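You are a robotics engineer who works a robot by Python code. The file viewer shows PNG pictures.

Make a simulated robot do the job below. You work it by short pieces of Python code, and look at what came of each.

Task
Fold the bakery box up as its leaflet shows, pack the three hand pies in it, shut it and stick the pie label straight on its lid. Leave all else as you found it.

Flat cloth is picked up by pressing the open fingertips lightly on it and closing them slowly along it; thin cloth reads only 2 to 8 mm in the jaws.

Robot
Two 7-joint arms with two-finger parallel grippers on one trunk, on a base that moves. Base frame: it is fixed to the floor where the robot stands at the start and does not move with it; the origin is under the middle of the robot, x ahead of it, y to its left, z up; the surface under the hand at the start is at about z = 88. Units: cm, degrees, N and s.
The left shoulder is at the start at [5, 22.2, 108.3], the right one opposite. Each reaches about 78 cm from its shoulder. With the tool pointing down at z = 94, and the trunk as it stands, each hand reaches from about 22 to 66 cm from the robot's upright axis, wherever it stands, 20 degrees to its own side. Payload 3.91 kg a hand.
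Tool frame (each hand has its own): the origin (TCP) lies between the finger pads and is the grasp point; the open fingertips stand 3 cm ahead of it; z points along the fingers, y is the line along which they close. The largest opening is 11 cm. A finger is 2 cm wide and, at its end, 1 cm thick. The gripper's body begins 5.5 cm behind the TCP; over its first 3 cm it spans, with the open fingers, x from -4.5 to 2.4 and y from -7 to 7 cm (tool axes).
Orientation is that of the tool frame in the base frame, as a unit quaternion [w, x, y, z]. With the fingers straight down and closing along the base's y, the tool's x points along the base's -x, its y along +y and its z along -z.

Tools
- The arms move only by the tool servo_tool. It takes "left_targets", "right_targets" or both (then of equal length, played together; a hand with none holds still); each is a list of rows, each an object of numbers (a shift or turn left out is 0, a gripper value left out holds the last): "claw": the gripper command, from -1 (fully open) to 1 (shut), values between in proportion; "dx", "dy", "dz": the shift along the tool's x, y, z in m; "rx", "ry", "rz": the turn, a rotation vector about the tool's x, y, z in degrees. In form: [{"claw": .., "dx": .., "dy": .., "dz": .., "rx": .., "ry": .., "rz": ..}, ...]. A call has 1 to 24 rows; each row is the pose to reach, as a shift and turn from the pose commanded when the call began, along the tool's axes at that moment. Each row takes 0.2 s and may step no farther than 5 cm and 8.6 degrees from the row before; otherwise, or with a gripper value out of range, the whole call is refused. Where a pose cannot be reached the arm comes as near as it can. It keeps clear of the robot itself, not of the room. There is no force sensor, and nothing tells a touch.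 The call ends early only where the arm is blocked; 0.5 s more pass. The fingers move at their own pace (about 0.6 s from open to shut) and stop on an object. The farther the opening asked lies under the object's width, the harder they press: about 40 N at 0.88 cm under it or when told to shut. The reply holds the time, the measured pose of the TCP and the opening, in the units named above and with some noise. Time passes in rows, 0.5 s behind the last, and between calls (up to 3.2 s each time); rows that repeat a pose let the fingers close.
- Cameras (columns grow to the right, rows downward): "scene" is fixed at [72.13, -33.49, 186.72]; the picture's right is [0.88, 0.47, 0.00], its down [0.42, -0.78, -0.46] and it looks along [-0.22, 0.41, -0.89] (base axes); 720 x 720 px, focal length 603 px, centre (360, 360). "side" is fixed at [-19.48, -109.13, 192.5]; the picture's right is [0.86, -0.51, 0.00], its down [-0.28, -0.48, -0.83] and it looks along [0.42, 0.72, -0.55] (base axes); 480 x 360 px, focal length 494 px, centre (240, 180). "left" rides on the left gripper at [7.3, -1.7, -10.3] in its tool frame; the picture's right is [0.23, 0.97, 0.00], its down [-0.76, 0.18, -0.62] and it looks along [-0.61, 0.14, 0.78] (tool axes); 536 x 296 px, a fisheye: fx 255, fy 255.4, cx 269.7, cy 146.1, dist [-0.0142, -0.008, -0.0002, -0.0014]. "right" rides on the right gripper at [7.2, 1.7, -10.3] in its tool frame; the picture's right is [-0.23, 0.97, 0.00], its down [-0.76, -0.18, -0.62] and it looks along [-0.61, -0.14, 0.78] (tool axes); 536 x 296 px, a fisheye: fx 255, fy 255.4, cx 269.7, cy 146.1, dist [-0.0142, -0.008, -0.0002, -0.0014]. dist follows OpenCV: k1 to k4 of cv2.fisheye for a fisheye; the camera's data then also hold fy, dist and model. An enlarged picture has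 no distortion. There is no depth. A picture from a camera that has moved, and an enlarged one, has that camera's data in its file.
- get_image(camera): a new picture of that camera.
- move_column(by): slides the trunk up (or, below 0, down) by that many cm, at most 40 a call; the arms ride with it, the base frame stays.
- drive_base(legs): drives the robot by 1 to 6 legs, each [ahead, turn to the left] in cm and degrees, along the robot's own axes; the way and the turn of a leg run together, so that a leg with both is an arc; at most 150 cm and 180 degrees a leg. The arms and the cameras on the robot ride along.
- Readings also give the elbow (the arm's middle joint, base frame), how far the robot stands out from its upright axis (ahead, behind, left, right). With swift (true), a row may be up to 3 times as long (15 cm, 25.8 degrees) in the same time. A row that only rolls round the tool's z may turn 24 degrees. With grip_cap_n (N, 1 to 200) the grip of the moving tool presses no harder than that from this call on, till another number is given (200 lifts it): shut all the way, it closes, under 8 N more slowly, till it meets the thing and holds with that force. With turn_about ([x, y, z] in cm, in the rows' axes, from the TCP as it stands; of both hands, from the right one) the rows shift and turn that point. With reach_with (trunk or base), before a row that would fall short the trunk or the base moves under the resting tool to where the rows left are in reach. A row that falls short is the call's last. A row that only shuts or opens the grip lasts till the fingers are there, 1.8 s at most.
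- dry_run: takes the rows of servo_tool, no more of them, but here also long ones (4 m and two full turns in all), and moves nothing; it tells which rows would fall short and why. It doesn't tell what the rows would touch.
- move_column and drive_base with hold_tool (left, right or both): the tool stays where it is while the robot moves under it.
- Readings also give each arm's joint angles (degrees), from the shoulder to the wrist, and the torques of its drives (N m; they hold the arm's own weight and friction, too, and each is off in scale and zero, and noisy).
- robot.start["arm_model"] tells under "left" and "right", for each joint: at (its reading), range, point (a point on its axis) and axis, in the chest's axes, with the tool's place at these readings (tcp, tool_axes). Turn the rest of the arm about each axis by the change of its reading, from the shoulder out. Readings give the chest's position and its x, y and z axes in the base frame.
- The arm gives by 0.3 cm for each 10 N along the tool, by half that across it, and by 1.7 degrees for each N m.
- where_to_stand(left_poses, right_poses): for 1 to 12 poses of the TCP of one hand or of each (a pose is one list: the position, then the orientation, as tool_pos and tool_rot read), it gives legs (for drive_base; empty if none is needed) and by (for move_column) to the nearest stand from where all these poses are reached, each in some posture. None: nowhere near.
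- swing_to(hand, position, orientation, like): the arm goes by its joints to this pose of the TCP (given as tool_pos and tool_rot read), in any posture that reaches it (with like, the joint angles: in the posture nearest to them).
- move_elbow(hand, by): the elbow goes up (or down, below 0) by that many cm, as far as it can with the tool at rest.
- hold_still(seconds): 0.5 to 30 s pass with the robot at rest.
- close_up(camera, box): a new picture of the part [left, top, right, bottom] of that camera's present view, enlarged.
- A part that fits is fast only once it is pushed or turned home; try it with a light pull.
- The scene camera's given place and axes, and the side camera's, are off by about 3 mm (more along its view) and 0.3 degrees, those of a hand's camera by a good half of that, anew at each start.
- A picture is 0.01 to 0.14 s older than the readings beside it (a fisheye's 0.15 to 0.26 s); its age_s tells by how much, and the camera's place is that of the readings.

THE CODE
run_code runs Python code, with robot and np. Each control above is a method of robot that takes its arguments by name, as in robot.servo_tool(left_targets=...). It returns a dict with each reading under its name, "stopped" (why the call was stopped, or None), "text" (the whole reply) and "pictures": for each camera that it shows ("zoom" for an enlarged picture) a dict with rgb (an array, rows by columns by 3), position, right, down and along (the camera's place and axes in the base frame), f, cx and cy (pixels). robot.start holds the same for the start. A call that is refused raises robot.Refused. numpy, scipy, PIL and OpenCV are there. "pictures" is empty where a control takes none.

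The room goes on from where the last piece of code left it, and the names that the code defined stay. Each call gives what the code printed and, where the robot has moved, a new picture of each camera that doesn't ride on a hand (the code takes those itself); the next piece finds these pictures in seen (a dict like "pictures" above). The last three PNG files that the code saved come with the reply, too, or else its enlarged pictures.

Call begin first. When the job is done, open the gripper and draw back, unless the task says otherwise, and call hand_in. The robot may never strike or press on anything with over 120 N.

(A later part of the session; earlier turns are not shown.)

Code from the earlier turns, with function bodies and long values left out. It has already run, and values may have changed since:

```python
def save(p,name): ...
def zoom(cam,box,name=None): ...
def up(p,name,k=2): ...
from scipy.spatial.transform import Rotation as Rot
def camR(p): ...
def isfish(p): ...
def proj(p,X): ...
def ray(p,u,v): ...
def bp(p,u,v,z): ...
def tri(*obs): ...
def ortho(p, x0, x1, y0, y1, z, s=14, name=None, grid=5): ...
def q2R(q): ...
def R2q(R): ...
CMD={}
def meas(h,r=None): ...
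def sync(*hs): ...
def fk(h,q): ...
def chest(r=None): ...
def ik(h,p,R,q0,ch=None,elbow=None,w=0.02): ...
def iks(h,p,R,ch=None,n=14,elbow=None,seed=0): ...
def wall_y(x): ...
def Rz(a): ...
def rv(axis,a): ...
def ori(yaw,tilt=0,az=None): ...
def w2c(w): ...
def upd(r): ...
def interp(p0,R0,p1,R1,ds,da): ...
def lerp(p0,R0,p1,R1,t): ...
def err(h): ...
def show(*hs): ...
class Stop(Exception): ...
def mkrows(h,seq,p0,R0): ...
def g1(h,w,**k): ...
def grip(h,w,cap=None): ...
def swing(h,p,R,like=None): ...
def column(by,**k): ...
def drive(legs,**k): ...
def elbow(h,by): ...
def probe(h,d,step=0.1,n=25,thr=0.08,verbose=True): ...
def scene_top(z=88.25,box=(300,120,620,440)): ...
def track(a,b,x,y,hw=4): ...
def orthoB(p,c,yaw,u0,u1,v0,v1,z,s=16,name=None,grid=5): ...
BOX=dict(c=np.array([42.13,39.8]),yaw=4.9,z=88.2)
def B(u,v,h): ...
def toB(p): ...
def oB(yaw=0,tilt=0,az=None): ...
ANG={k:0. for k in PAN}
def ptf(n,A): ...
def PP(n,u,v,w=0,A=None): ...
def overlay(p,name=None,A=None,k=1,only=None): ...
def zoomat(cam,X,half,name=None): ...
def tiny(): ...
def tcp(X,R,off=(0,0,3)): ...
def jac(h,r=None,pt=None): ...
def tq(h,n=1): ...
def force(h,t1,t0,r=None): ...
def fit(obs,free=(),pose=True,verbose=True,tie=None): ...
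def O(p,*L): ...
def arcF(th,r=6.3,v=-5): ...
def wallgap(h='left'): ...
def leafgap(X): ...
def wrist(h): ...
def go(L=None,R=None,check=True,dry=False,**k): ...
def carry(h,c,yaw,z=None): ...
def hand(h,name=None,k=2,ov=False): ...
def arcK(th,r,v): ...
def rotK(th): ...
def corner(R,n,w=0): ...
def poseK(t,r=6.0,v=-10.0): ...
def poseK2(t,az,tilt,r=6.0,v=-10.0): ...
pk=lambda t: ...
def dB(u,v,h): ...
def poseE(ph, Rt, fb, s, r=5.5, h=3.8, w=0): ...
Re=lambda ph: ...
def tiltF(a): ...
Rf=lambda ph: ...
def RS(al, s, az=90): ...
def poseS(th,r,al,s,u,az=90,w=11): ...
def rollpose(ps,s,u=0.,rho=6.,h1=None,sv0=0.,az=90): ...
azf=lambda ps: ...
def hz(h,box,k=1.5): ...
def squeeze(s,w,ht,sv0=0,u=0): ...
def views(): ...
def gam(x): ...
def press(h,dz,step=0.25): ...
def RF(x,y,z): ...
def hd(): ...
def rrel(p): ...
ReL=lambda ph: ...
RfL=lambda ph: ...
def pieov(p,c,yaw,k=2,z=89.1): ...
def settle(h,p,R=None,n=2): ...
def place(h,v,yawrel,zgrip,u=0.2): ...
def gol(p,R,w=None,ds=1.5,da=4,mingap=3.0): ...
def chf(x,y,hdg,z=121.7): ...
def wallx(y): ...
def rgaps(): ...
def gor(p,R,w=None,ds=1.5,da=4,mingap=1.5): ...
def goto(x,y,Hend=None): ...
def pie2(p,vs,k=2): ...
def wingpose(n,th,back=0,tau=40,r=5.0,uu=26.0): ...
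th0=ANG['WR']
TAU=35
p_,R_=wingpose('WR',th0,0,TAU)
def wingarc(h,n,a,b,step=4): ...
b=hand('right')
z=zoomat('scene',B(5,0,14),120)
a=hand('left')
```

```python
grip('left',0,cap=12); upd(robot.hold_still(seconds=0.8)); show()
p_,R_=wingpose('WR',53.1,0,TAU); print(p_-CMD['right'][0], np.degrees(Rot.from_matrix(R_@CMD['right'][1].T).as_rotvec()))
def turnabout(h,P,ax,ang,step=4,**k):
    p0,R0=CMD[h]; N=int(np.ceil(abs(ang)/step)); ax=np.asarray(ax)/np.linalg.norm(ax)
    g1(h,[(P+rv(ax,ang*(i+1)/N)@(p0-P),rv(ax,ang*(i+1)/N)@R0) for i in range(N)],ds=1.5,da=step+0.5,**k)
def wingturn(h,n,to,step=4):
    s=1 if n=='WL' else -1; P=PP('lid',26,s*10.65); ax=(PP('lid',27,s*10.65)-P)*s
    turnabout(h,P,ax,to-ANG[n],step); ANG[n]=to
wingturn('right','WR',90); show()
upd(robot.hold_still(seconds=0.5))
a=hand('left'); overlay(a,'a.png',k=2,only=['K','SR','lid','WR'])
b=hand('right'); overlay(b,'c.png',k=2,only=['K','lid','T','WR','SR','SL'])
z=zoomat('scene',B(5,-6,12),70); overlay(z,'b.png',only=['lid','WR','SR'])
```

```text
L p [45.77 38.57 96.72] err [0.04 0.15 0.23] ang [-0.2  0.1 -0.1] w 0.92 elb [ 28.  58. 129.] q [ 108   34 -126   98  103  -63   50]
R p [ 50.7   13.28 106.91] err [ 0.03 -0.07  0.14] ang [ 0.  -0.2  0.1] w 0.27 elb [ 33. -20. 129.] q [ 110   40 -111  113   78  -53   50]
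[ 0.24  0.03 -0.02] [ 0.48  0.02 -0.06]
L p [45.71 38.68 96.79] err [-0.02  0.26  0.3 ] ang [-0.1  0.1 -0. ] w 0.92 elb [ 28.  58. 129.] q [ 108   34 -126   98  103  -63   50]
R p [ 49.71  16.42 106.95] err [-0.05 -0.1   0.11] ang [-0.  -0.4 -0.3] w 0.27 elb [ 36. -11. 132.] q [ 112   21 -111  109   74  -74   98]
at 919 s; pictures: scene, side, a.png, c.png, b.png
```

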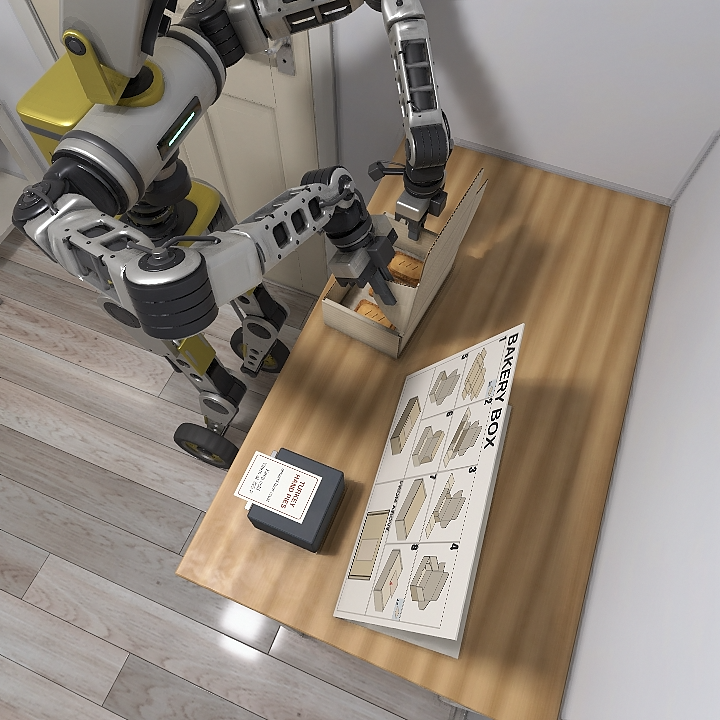

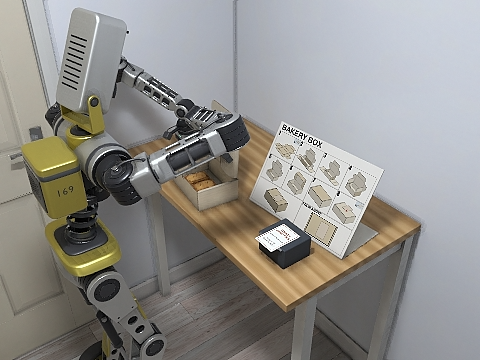

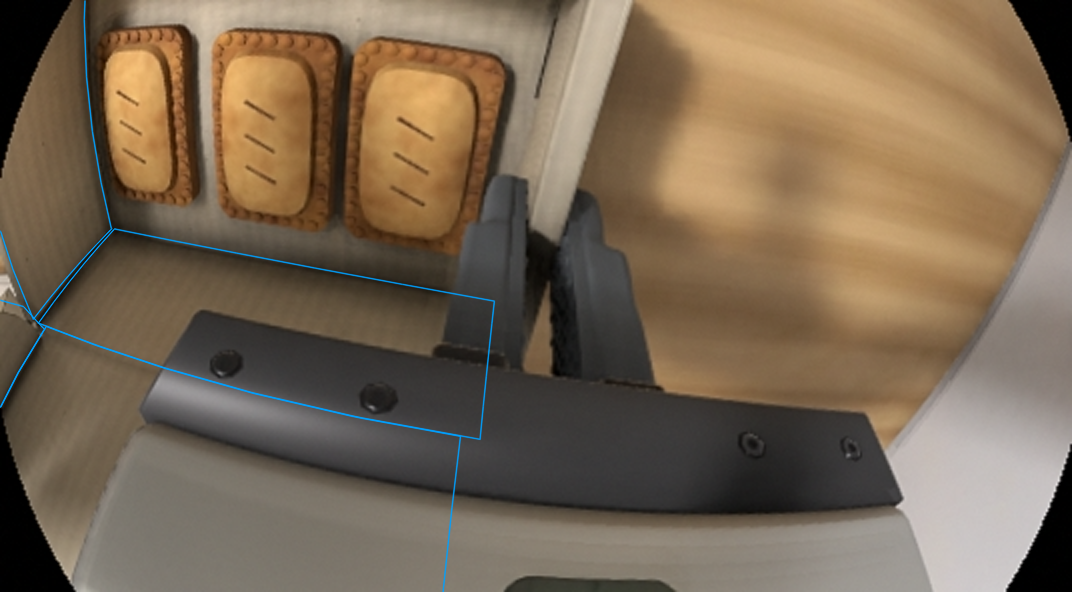

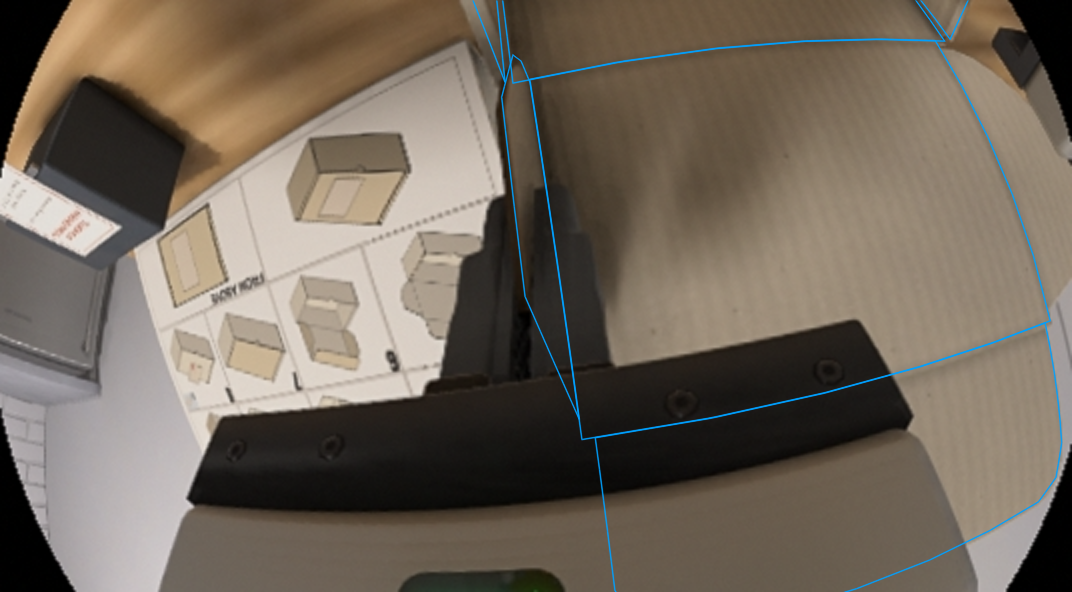

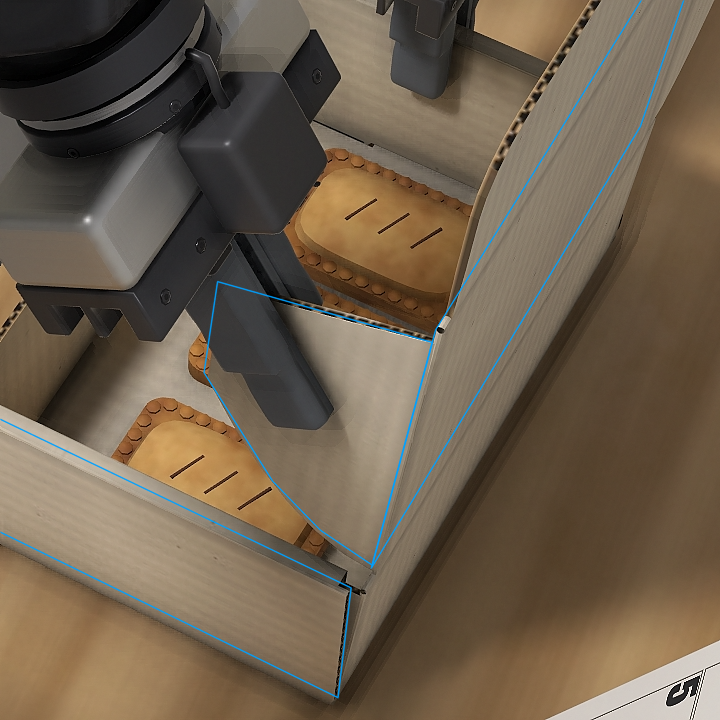

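```python
wingturn('right','WR',122); upd(robot.hold_still(seconds=1.0)); show()
z=zoomat('scene',B(5,-4,14),90); overlay(z,'c.png',only=['lid','WR','SR'])
wingturn('right','WR',86)
grip('right',3.0,cap=20); upd(robot.hold_still(seconds=0.5))
p_,R_=CMD['right']; g1('right',(p_-8*R_[:,2],None),ds=1.5); show()
upd(robot.hold_still(seconds=0.5))
b=hand('right'); overlay(b,'a.png',k=2,only=['K','lid','T','WR','SR','SL'])
z=zoomat('scene',B(5,-6,12),70); overlay(z,'b.png',only=['lid','WR','SR'])
```

```text
L p [45.71 38.66 96.79] err [-0.02  0.24  0.3 ] ang [ 0.   0.1 -0.1] w 0.92 elb [ 28.  57. 128.] q [ 108   33 -126   98  103  -63   50]
R p [ 50.54  19.03 106.79] err [-0.13 -0.22  0.01] ang [-0.1 -0.5 -0.1] w 0.27 elb [ 37.  -2. 131.] q [ 109    5 -110   90   83  -90  120]
L p [45.74 38.54 96.78] err [0.01 0.12 0.29] ang [-0.2  0.1 -0.1] w 0.92 elb [ 28.  58. 129.] q [ 108   33 -126   98  103  -63   50]
R p [ 45.45  15.95 113.95] err [-0.22 -0.02  0.23] ang [-0.2 -0.  -0.2] w 2.96 elb [ 34. -13. 135.] q [ 120   26 -104  117   83  -79   94]
at 928 s; pictures: scene, side, c.png, a.png, b.png
```

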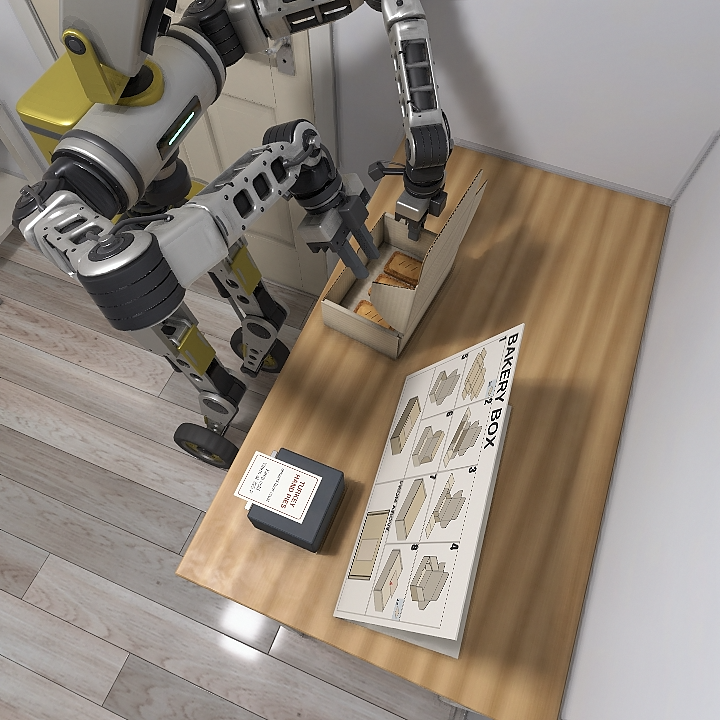

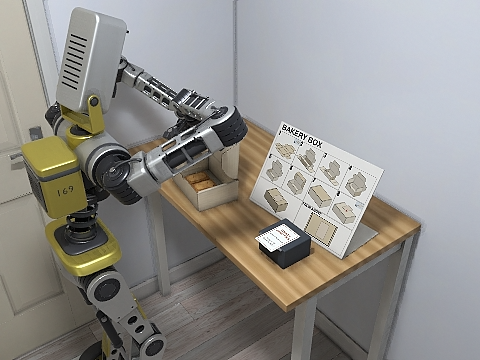

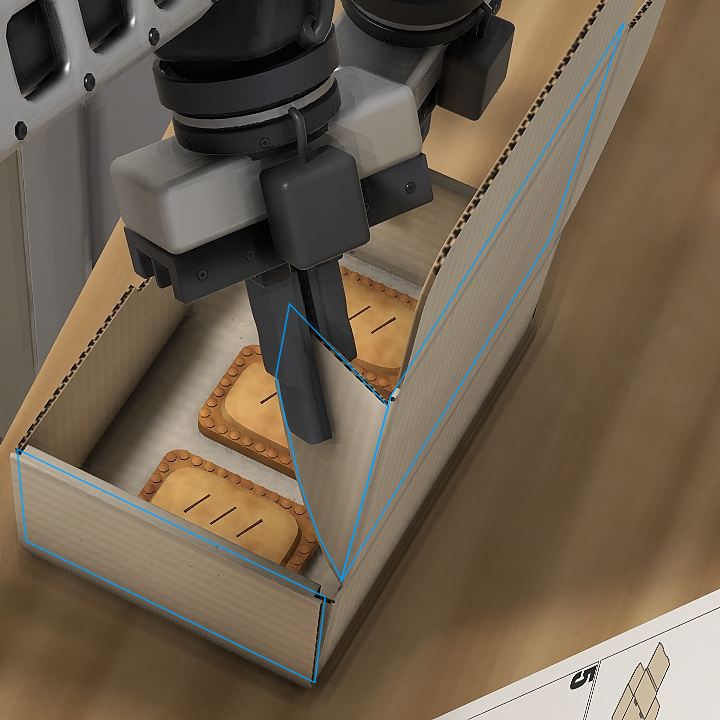

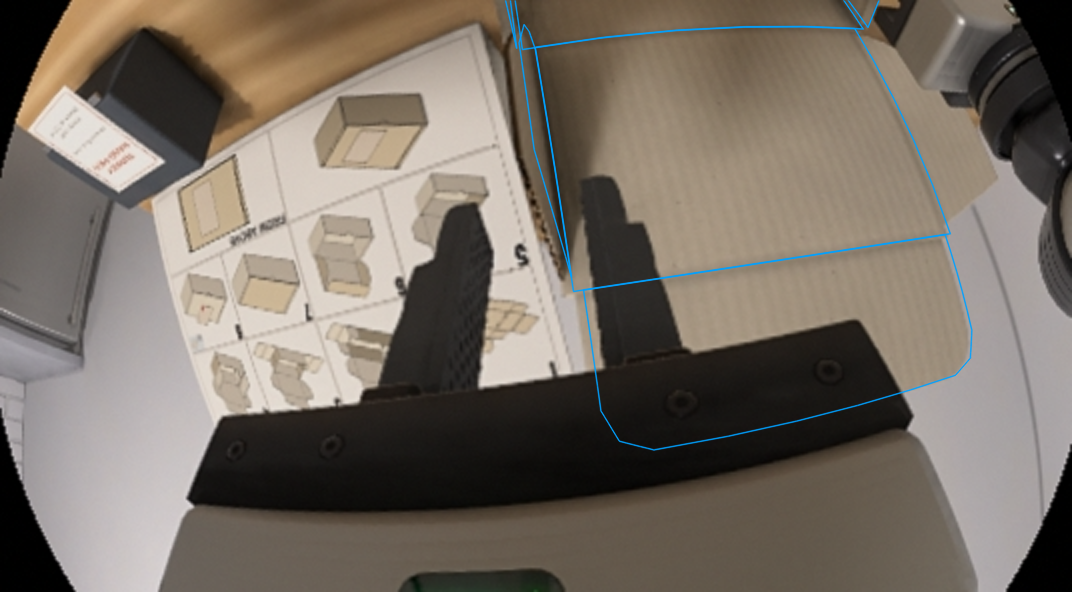

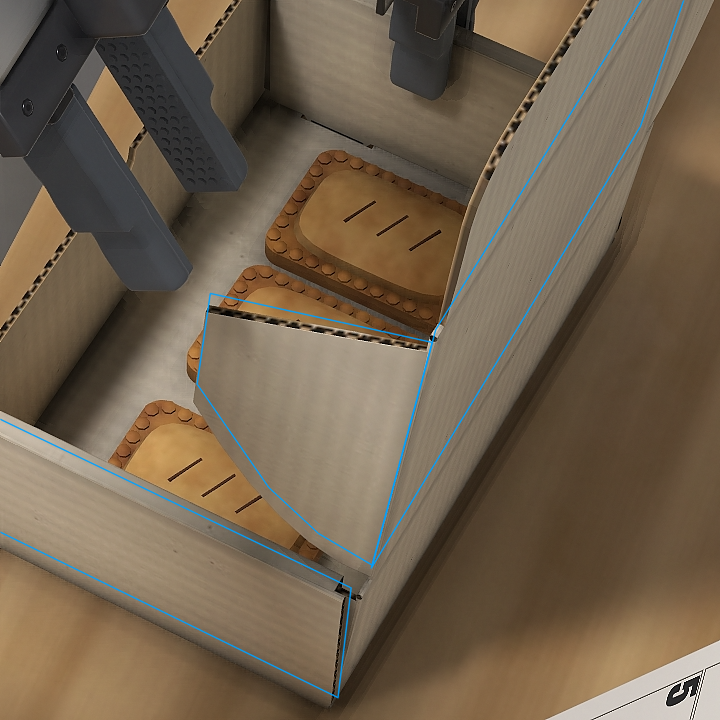

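```python
ANG['WR']=84
def wg(E): return 70.3+0.1*(E[0]-29.8)-E[1]-6
for pose in [(1.9,17.4,5.6),(-2,17,5.6),(0,10,5.6),(2,8,5.6)]:
  for tau in (35,25):
    out=[]; q=[100,30,-110,80,100,-70,0]
    for th,bk in [(0,7),(0,0),(30,0),(60,0),(90,0),(122,0),(85,7)]:
        p_,R_=wingpose('WL',th,bk,tau); q,e,E=ik('left',p_,R_,q,chf(*pose),elbow=(30,100,122)); q2,e2,E2=ik('left',p_,R_,q,chf(*pose),elbow=(30,45,170))
        out.append('%.0f/%.0f%s'%(wg(E),wg(E2),'' if e<0.4 else '!'))
    print(pose,tau,out)
```

```text
(1.9, 17.4, 5.6) 35 ['7/9', '6/9', '-0/5', '-1/4', '2/10', '9/20', '-0/7']
(1.9, 17.4, 5.6) 25 ['7/11', '7/11', '2/7', '1/7', '3/11', '9/19', '2/9']
(-2, 17, 5.6) 35 ['15/16!', '12/13', '2/7', '1/6', '3/11', '10/20', '1/8']
(-2, 17, 5.6) 25 ['16/18', '12/15', '5/10', '3/9', '5/13', '11/20', '3/11']
(0, 10, 5.6) 35 ['19/19!', '16/18', '7/11', '4/8', '6/11', '12/20', '4/8']
(0, 10, 5.6) 25 ['20/21', '16/18', '8/13', '6/11', '7/13', '12/20', '6/11']
(2, 8, 5.6) 35 ['20/20!', '15/17', '7/11', '5/8', '6/11', '12/19', '5/8']
(2, 8, 5.6) 25 ['18/19', '15/18', '9/13', '7/11', '8/13', '12/19', '7/11']
at 928 s; pictures: none, as the robot has not moved
```

```python
grip('left',3.5,cap=20); upd(robot.hold_still(seconds=0.4))
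gol(CMD['left'][0]+[0,0,6.5],None); show('left'); print(wallgap())
g1('right',(B(-4,-17,22),oB(0)),ds=2); show('right')
drive([[-30,0],[0,-25],[14.5,0],[0,25]]); show(); tiny()
```

```text
Traceback (most recent call last):
  File "code136", line 1, in <module>
    grip('left',3.5,cap=20); upd(robot.hold_still(seconds=0.4))
                                 ~~~~~~~~~~~~~~~~^^^^^^^^^^^^^
Refused: 0.4 is not a number from 0.5 to 30
at 928 s; pictures: scene, side
```

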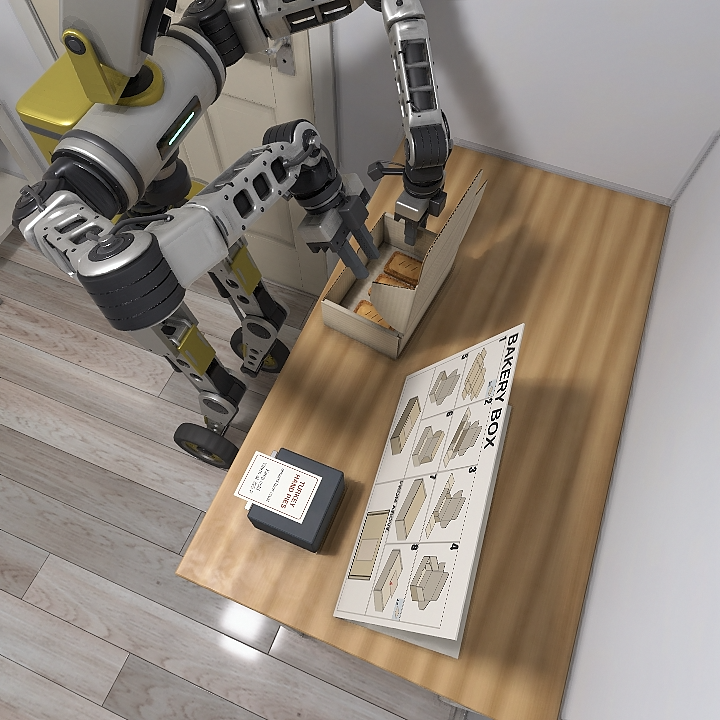

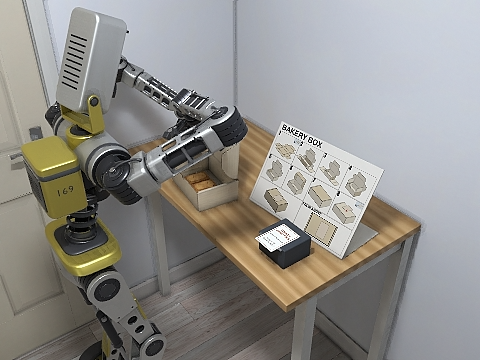

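```python
upd(robot.hold_still(seconds=0.5)); show('left')
gol(CMD['left'][0]+[0,0,6.5],None); show('left'); print(wallgap())
g1('right',(B(-4,-17,22),oB(0)),ds=2); show('right')
drive([[-30,0],[0,-25],[14.5,0],[0,25]]); show(); tiny()
```

```text
L p [45.72 38.63 96.64] err [-0.01  0.21  0.15] ang [-0.2  0.1 -0.1] w 3.53 elb [ 28.  58. 129.] q [ 108   34 -126   98  103  -63   50]
L p [ 45.57  38.55 103.18] err [-0.16  0.13  0.19] ang [-0.2  0.1 -0.1] w 3.53 elb [ 26.  58. 131.] q [ 114   36 -122  100  108  -71   48]
5.608000000000004
R p [ 42.19  10.27 110.14] err [ 0.07  0.05 -0.06] ang [ 0.   0.1 -0. ] w 2.96 elb [ 34. -18. 131.] q [ 113   36 -102  110  108  -85   79]
None [-14.3, 9.61, 6.0] [50.3, 29.3, 45.3, 44.4]
L p [ 29.09  30.84 103.11] err [0. 0. 0.] ang [0. 0. 0.] w 3.53 elb [ 10.  50. 131.] q [ 114   36 -122   99  108  -71   48]
R p [ 25.51   2.45 110.14] err [0. 0. 0.] ang [0. 0. 0.] w 2.96 elb [ 17. -25. 131.] q [ 113   36 -102  111  108  -85   79]
at 939 s; pictures: scene, side, t.png
```

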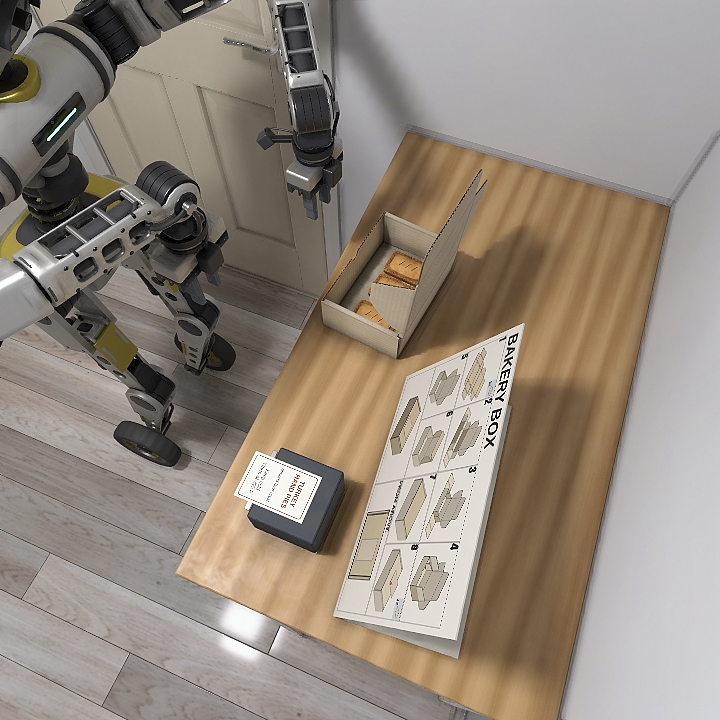

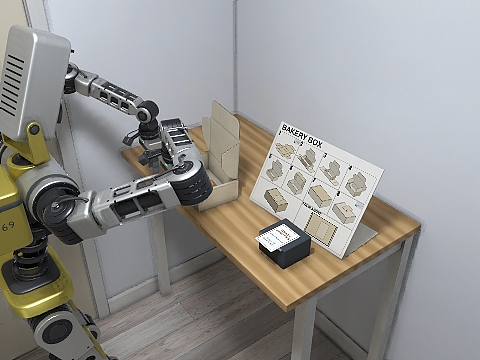

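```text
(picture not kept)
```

```python
drive([[14,0]]); show()
g1('right',(B(-5,-11.4,13.5),oB(0),3.5),ds=1.8); settle('right',B(-5,-11.4,13.5),n=1)
upd(robot.hold_still(seconds=0.5)); show('right')
b=hand('right'); overlay(b,'a.png',k=2,only=['base','F','K','SR','PR','IR','lid','WR'])
z=zoomat('scene',B(5,0,14),120); overlay(z,'b.png',only=['base','F','K','lid','T','WL','WR','SR','SL'])
```

```text
None [-0.66, 11.09, 5.9] [50.3, 29.3, 45.3, 44.3]
L p [ 42.82  32.28 103.17] err [0. 0. 0.] ang [0. 0. 0.] w 3.53 elb [ 24.  52. 131.] q [ 114   36 -122   99  108  -71   48]
R p [ 39.38   3.96 110.23] err [0. 0. 0.] ang [0. 0. 0.] w 2.96 elb [ 32. -23. 131.] q [ 113   36 -102  111  108  -85   79]
R p [ 41.25  15.66 101.73] err [ 0.   -0.04 -0.13] ang [-0.3  0.3 -0. ] w 3.48 elb [ 36. -12. 127.] q [ 102   12 -106   92  101  -77   84]
at 944 s; pictures: scene, side, a.png, b.png
```

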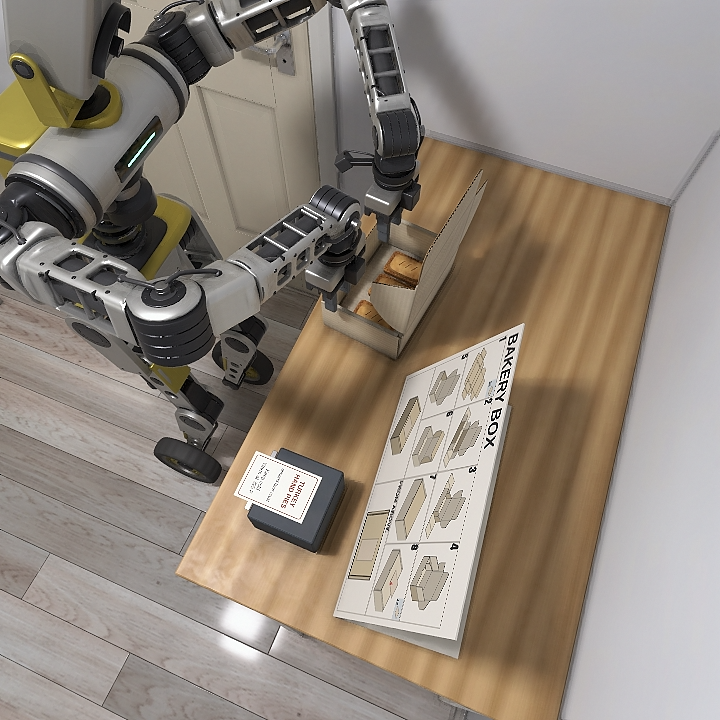

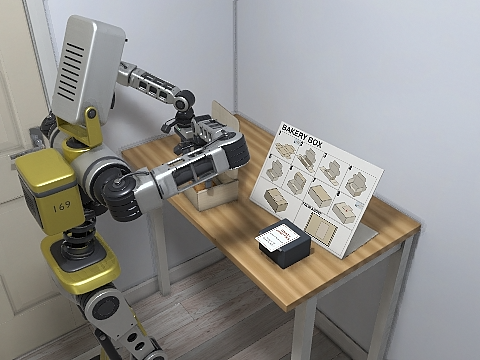

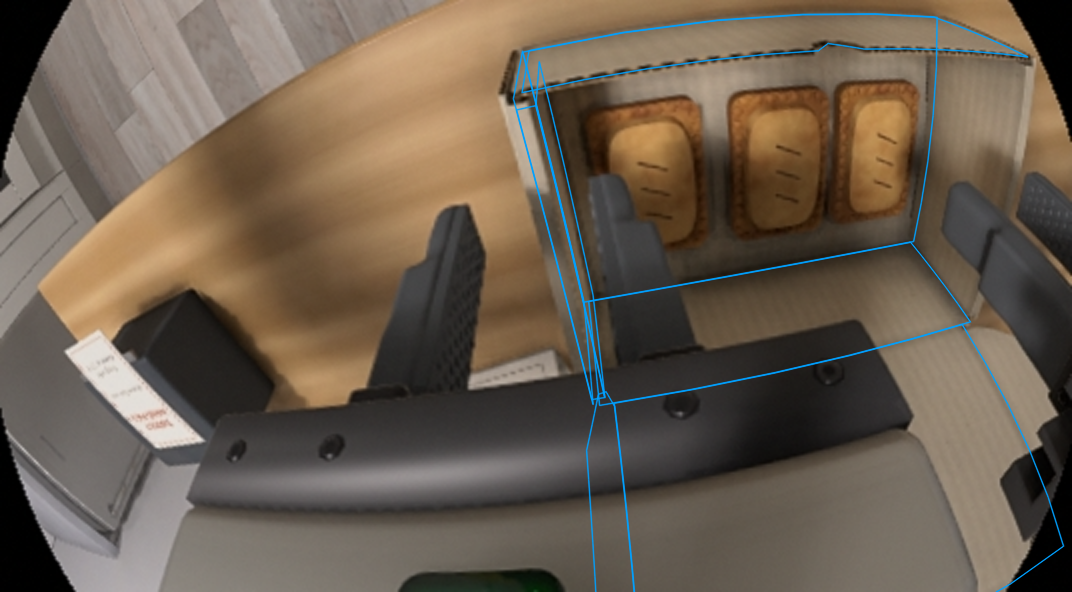

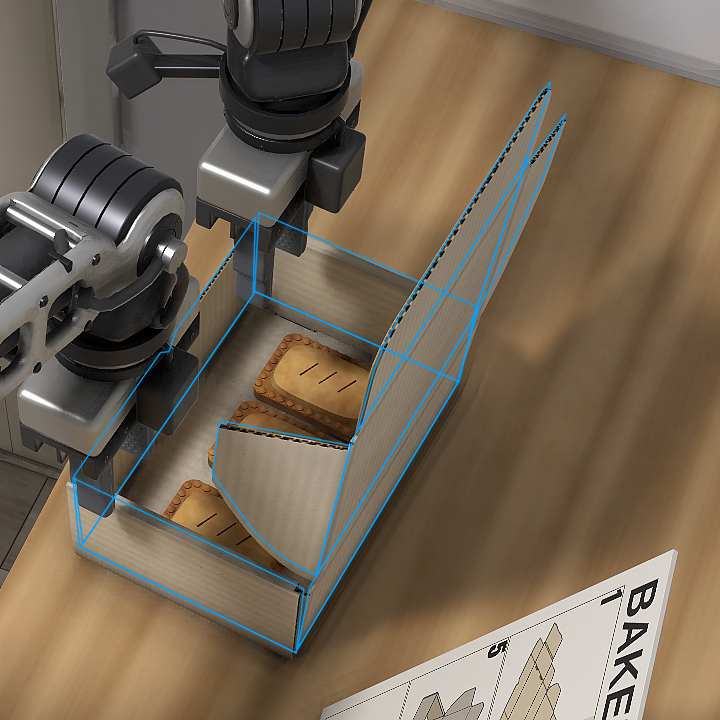

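```python
g1('right',(CMD['right'][0]+dB(0,-0.2,-5),None),ds=1.0) if 'dB' in globals() else None
grip('right',0,cap=12); upd(robot.hold_still(seconds=0.8)); show('right')
TAU=28
p_,R_=wingpose('WL',0,7,TAU)
gol(B(-1,16,23),oB(-35,12,-35),w=4); show('left'); print(wallgap())
gol(p_+[-3,1,2],R_); show('left'); print(wallgap())
gol(p_,R_); settle('left',p_,n=1); show('left'); print(wallgap())
upd(robot.hold_still(seconds=0.5))
a=hand('left'); overlay(a,'a.png',k=2,only=['K','lid','T','WL','SL'])
z=zoomat('scene',B(8,12,18),70); overlay(z,'b.png',only=['lid','T','WL'])
```

```text
R p [41.24 15.36 96.85] err [-0.   -0.14 -0.01] ang [-0.  -0.1 -0. ] w 0.89 elb [ 36. -12. 124.] q [  96   12 -109   92   96  -72   85]
L p [ 45.85  43.17 111.09] err [ 0.01  0.02 -0.11] ang [ 0.  -0.1 -0.1] w 4.0 elb [ 17.  58. 130.] q [ 119   53 -115   93  108  -76   -7]
4.978999999999999
L p [ 52.96  46.89 114.58] err [-0.07  0.02 -0.06] ang [ 0.  -0.   0.2] w 4.0 elb [ 26.  50. 127.] q [ 103   31 -100   30  126 -105  -92]
13.927
Traceback (most recent call last):
  File "code139", line 7, in <module>
    gol(p_,R_); settle('left',p_,n=1); show('left'); print(wallgap())
    ~~~^^^^^^^
  File "code94", line 7, in gol
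    g0=wallgap(); a,b=lerp(p0,R0,p,R,k/n); go(L=(a,b,w),ds=ds,da=da); g1_=wallgap()
                                           ~~^^^^^^^^^^^^^^^^^^^^^^^
  File "code27", line 10, in go
    if 'every row is in reach' not in t: raise Stop(t)
                                         ^^^^^^^^^^^^^
Stop: left hand would fall short: row 1, 2 (row 1: the arm is stretched; short by 0.8 cm and 0.0 degrees; no clear posture reaches the last pose from here; it does with the base 10.0 cm ahead and 0.0 to the left; it does with the tool turned by [21.0, -19.0, 8.0] degrees about the base axes; with reach_with the robot looks for a place from which the rows are in reach)
at 960 s; pictures: scene, side
```

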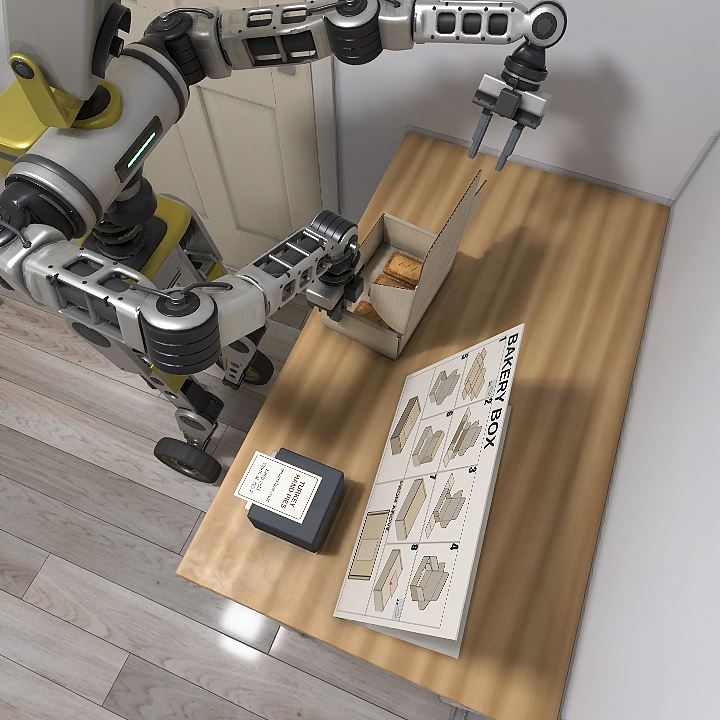

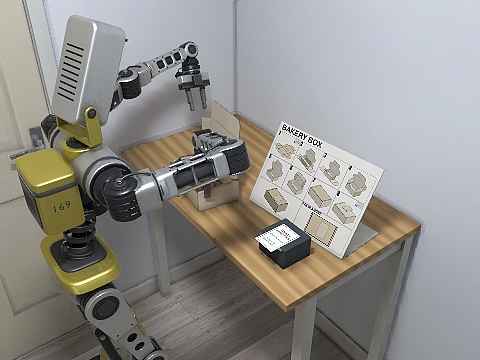

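```python
cr=CMD['right']
drive([[3,0]],hold_tool='right'); show(); print(cr[0],CMD['right'][0])
gol(p_,R_); settle('left',p_,n=1); show('left'); print(wallgap())
upd(robot.hold_still(seconds=0.5))
a=hand('left'); overlay(a,'a.png',k=2,only=['K','lid','T','WL','SL'])
z=zoomat('scene',B(5,0,14),120); overlay(z,'b.png',only=['base','F','K','lid','T','WL','WR','SR','SL'])
```

```text
None [2.0, 11.35, 5.8] [65.4, 29.3, 43.5, 32.8]
L p [ 57.41  46.72 113.59] err [0. 0. 0.] ang [0. 0. 0.] w 4.0 elb [ 31.  47. 127.] q [ 100   23 -100   15  125 -107  -98]
R p [41.26 15.34 96.85] err [0. 0. 0.] ang [0. 0. 0.] w 0.89 elb [ 39. -12. 125.] q [  98   13 -110   99   95  -71   91]
[41.24 15.5  96.86] [41.26 15.34 96.85]
L p [ 56.02  45.88 112.7 ] err [-0.01  0.01  0.06] ang [0.1 0.1 0.2] w 4.0 elb [ 29.  51. 126.] q [ 101   33  -98   36  126 -101  -89]
12.848999999999997
at 963 s; pictures: scene, side, a.png, b.png
```

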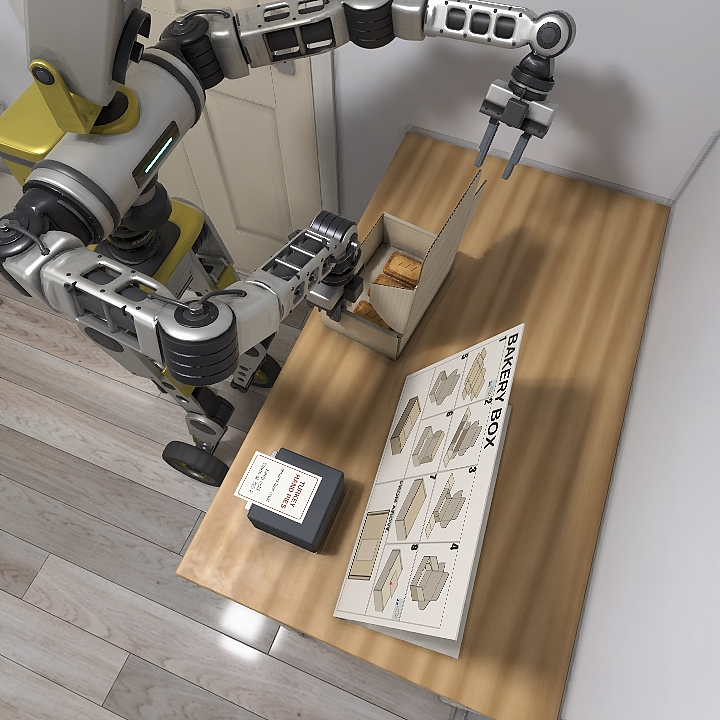

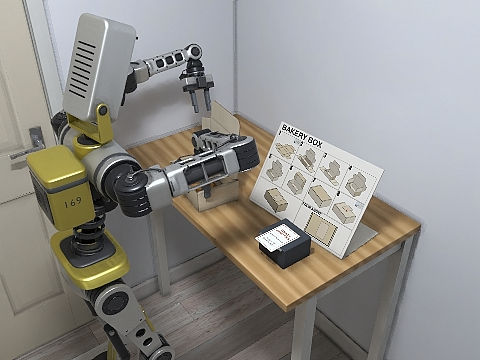

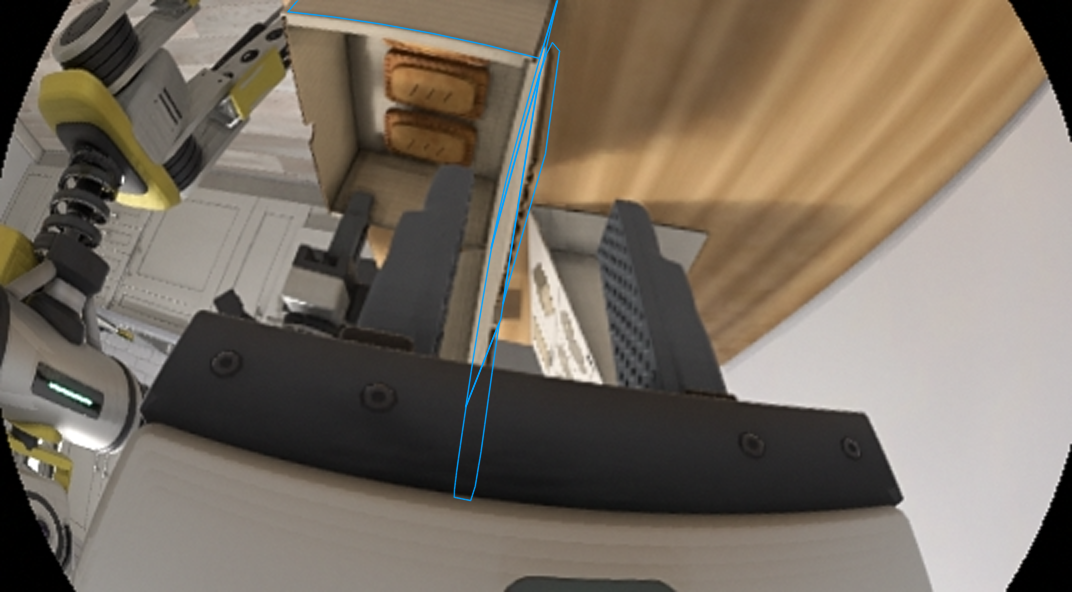

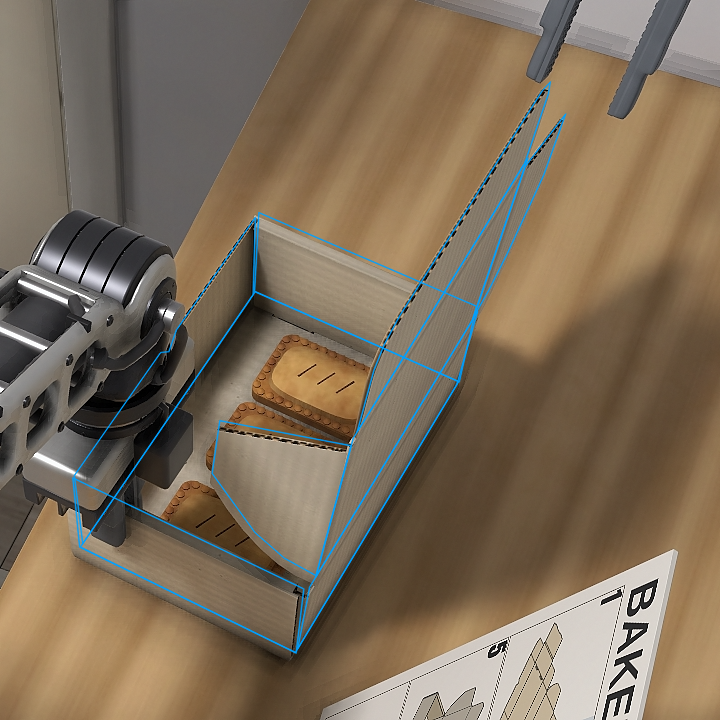

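```python
BOX['c']=BOX['c']+np.array([-0.1,-0.15])
p_,R_=wingpose('WL',0,0,TAU)
gol(p_,R_,ds=1.2); settle('left',p_,n=1); show('left')
grip('left',0,cap=15); upd(robot.hold_still(seconds=0.6)); show('left')
for th in range(10,91,10):
    g0=wallgap(); wingturn('left','WL',th,step=3.4); g=wallgap()
    print(th,round(g,1),end='; ')
    if g+min(0,g-g0)<2.5: print('stop'); break
print(); show()
upd(robot.hold_still(seconds=0.5))
a=hand('left'); overlay(a,'a.png',k=2,only=['K','lid','T','WL','SL'])
z=zoomat('scene',B(5,0,14),120); overlay(z,'b.png',only=['base','F','K','lid','T','WL','WR','SR','SL'])
```

```text
L p [ 55.28  42.42 106.61] err [-0.23  0.05  0.02] ang [ 0.  -0.   0.2] w 4.0 elb [ 28.  53. 123.] q [ 95  37 -97  50 124 -90 -83]
L p [ 55.31  42.41 106.63] err [-0.2   0.04  0.04] ang [-0.1  0.4  0.1] w 0.24 elb [ 28.  53. 123.] q [ 95  37 -97  50 124 -91 -83]
10 9.2; 20 6.9; 30 5.4; 40 4.8; 50 3.9; 60 4.4; 70 4.6; 80 5.5; 90 6.3; 
L p [ 50.48  37.61 106.69] err [ 0.07 -0.02 -0.25] ang [-0.2 -0.1 -0.2] w 0.29 elb [ 22.  57. 129.] q [ 114   49 -116  107   84  -63   52]
R p [41.22 15.35 96.85] err [-0.04  0.01  0.  ] ang [ 0.1  0.1 -0.3] w 0.89 elb [ 39. -12. 125.] q [  98   13 -110   99   95  -71   91]
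at 978 s; pictures: scene, side, a.png, b.png
```

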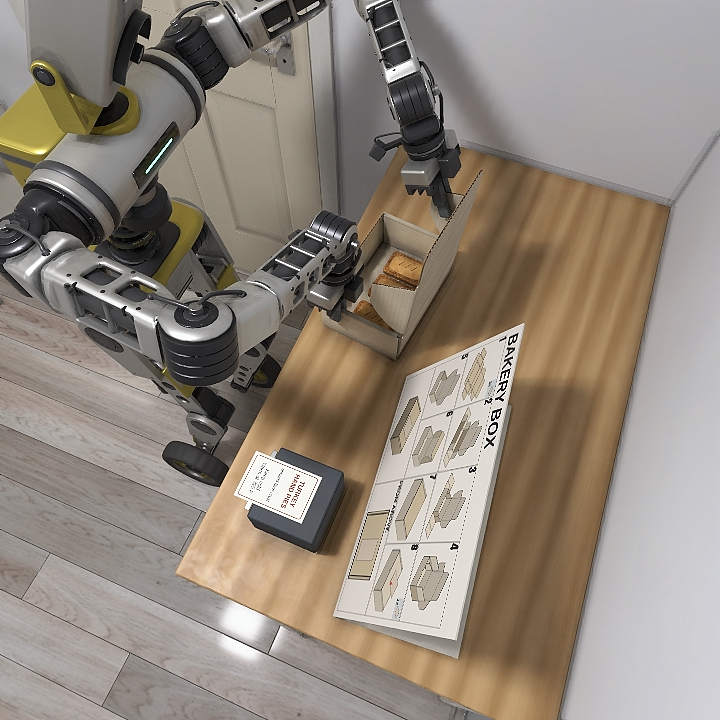

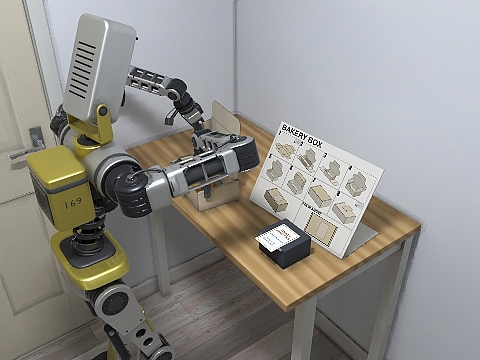

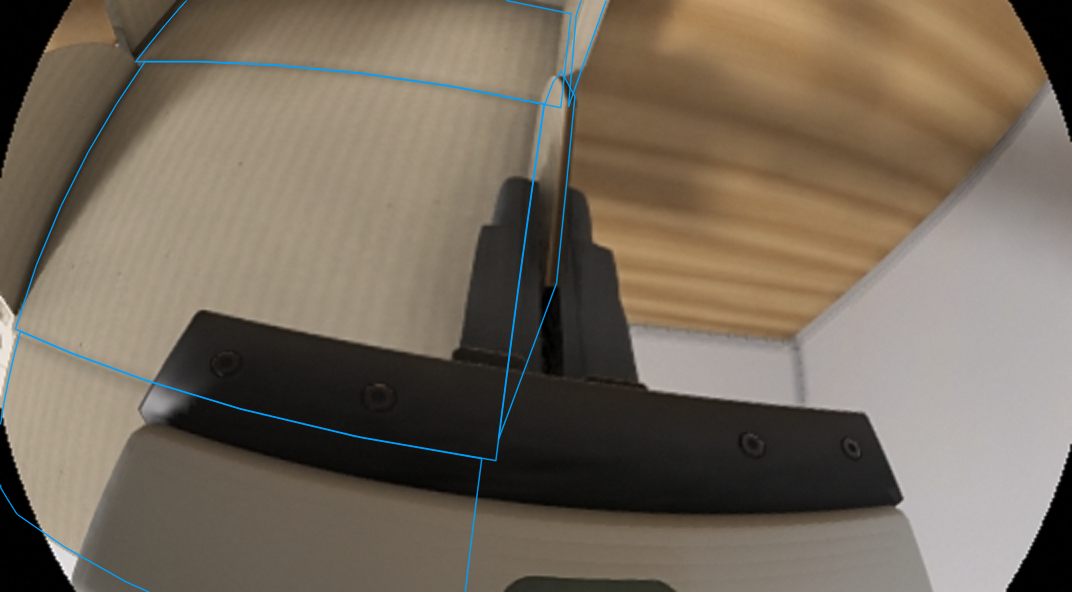

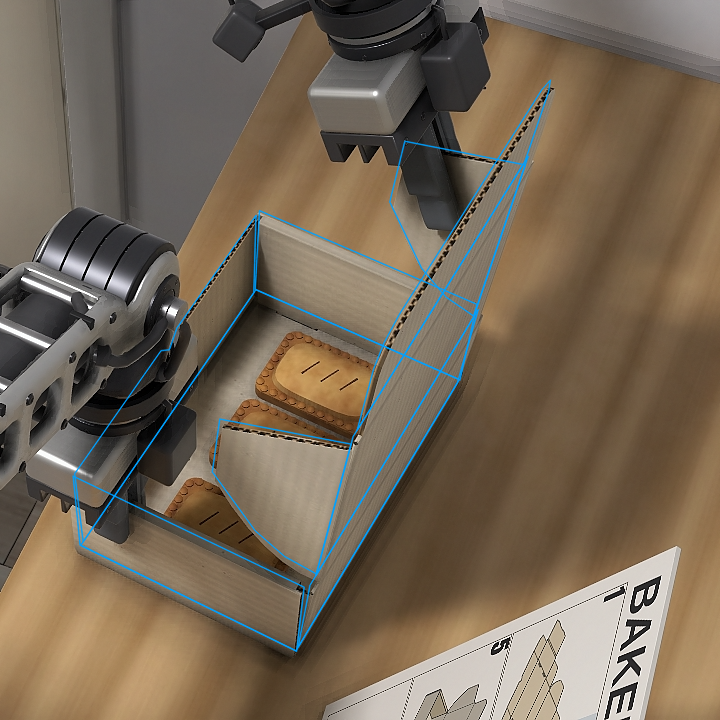

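```python
wingturn('left','WL',123,step=3.4); upd(robot.hold_still(seconds=1.0)); show()
z=zoomat('scene',B(5,2,16),100); overlay(z,'c.png',only=['lid','WL','T'])
wingturn('left','WL',86,step=3.4); print(wallgap())
grip('left',3.0,cap=20); upd(robot.hold_still(seconds=0.5))
p_,R_=CMD['left']; gol(p_-7*R_[:,2],None,mingap=2); show(); print(wallgap())
upd(robot.hold_still(seconds=0.5))
a=hand('left'); overlay(a,'a.png',k=2,only=['K','lid','T','WL','SL'])
z=zoomat('scene',B(5,2,16),100); overlay(z,'b.png',only=['lid','WL','WR','SL'])
```

```text
L p [ 51.05  34.78 106.86] err [-0.05 -0.13 -0.03] ang [-0.2  0.1 -0. ] w 0.29 elb [ 27.  51. 132.] q [ 115   34 -118  102   83  -76   92]
R p [41.2  15.34 96.85] err [-0.06  0.    0.  ] ang [ 0.1  0.1 -0.3] w 0.89 elb [ 39. -12. 125.] q [  98   13 -110   99   95  -71   91]
6.234999999999992
L p [ 47.56  38.32 113.31] err [-0.04  0.06 -0.02] ang [ 0.   0.1 -0.1] w 2.96 elb [ 19.  59. 131.] q [ 123   54 -113  111   93  -70   44]
R p [41.21 15.35 96.85] err [-0.05  0.01  0.  ] ang [ 0.1  0.1 -0.3] w 0.89 elb [ 39. -12. 125.] q [  98   13 -110   99   95  -71   91]
4.582999999999998
at 988 s; pictures: scene, side, c.png, a.png, b.png
```

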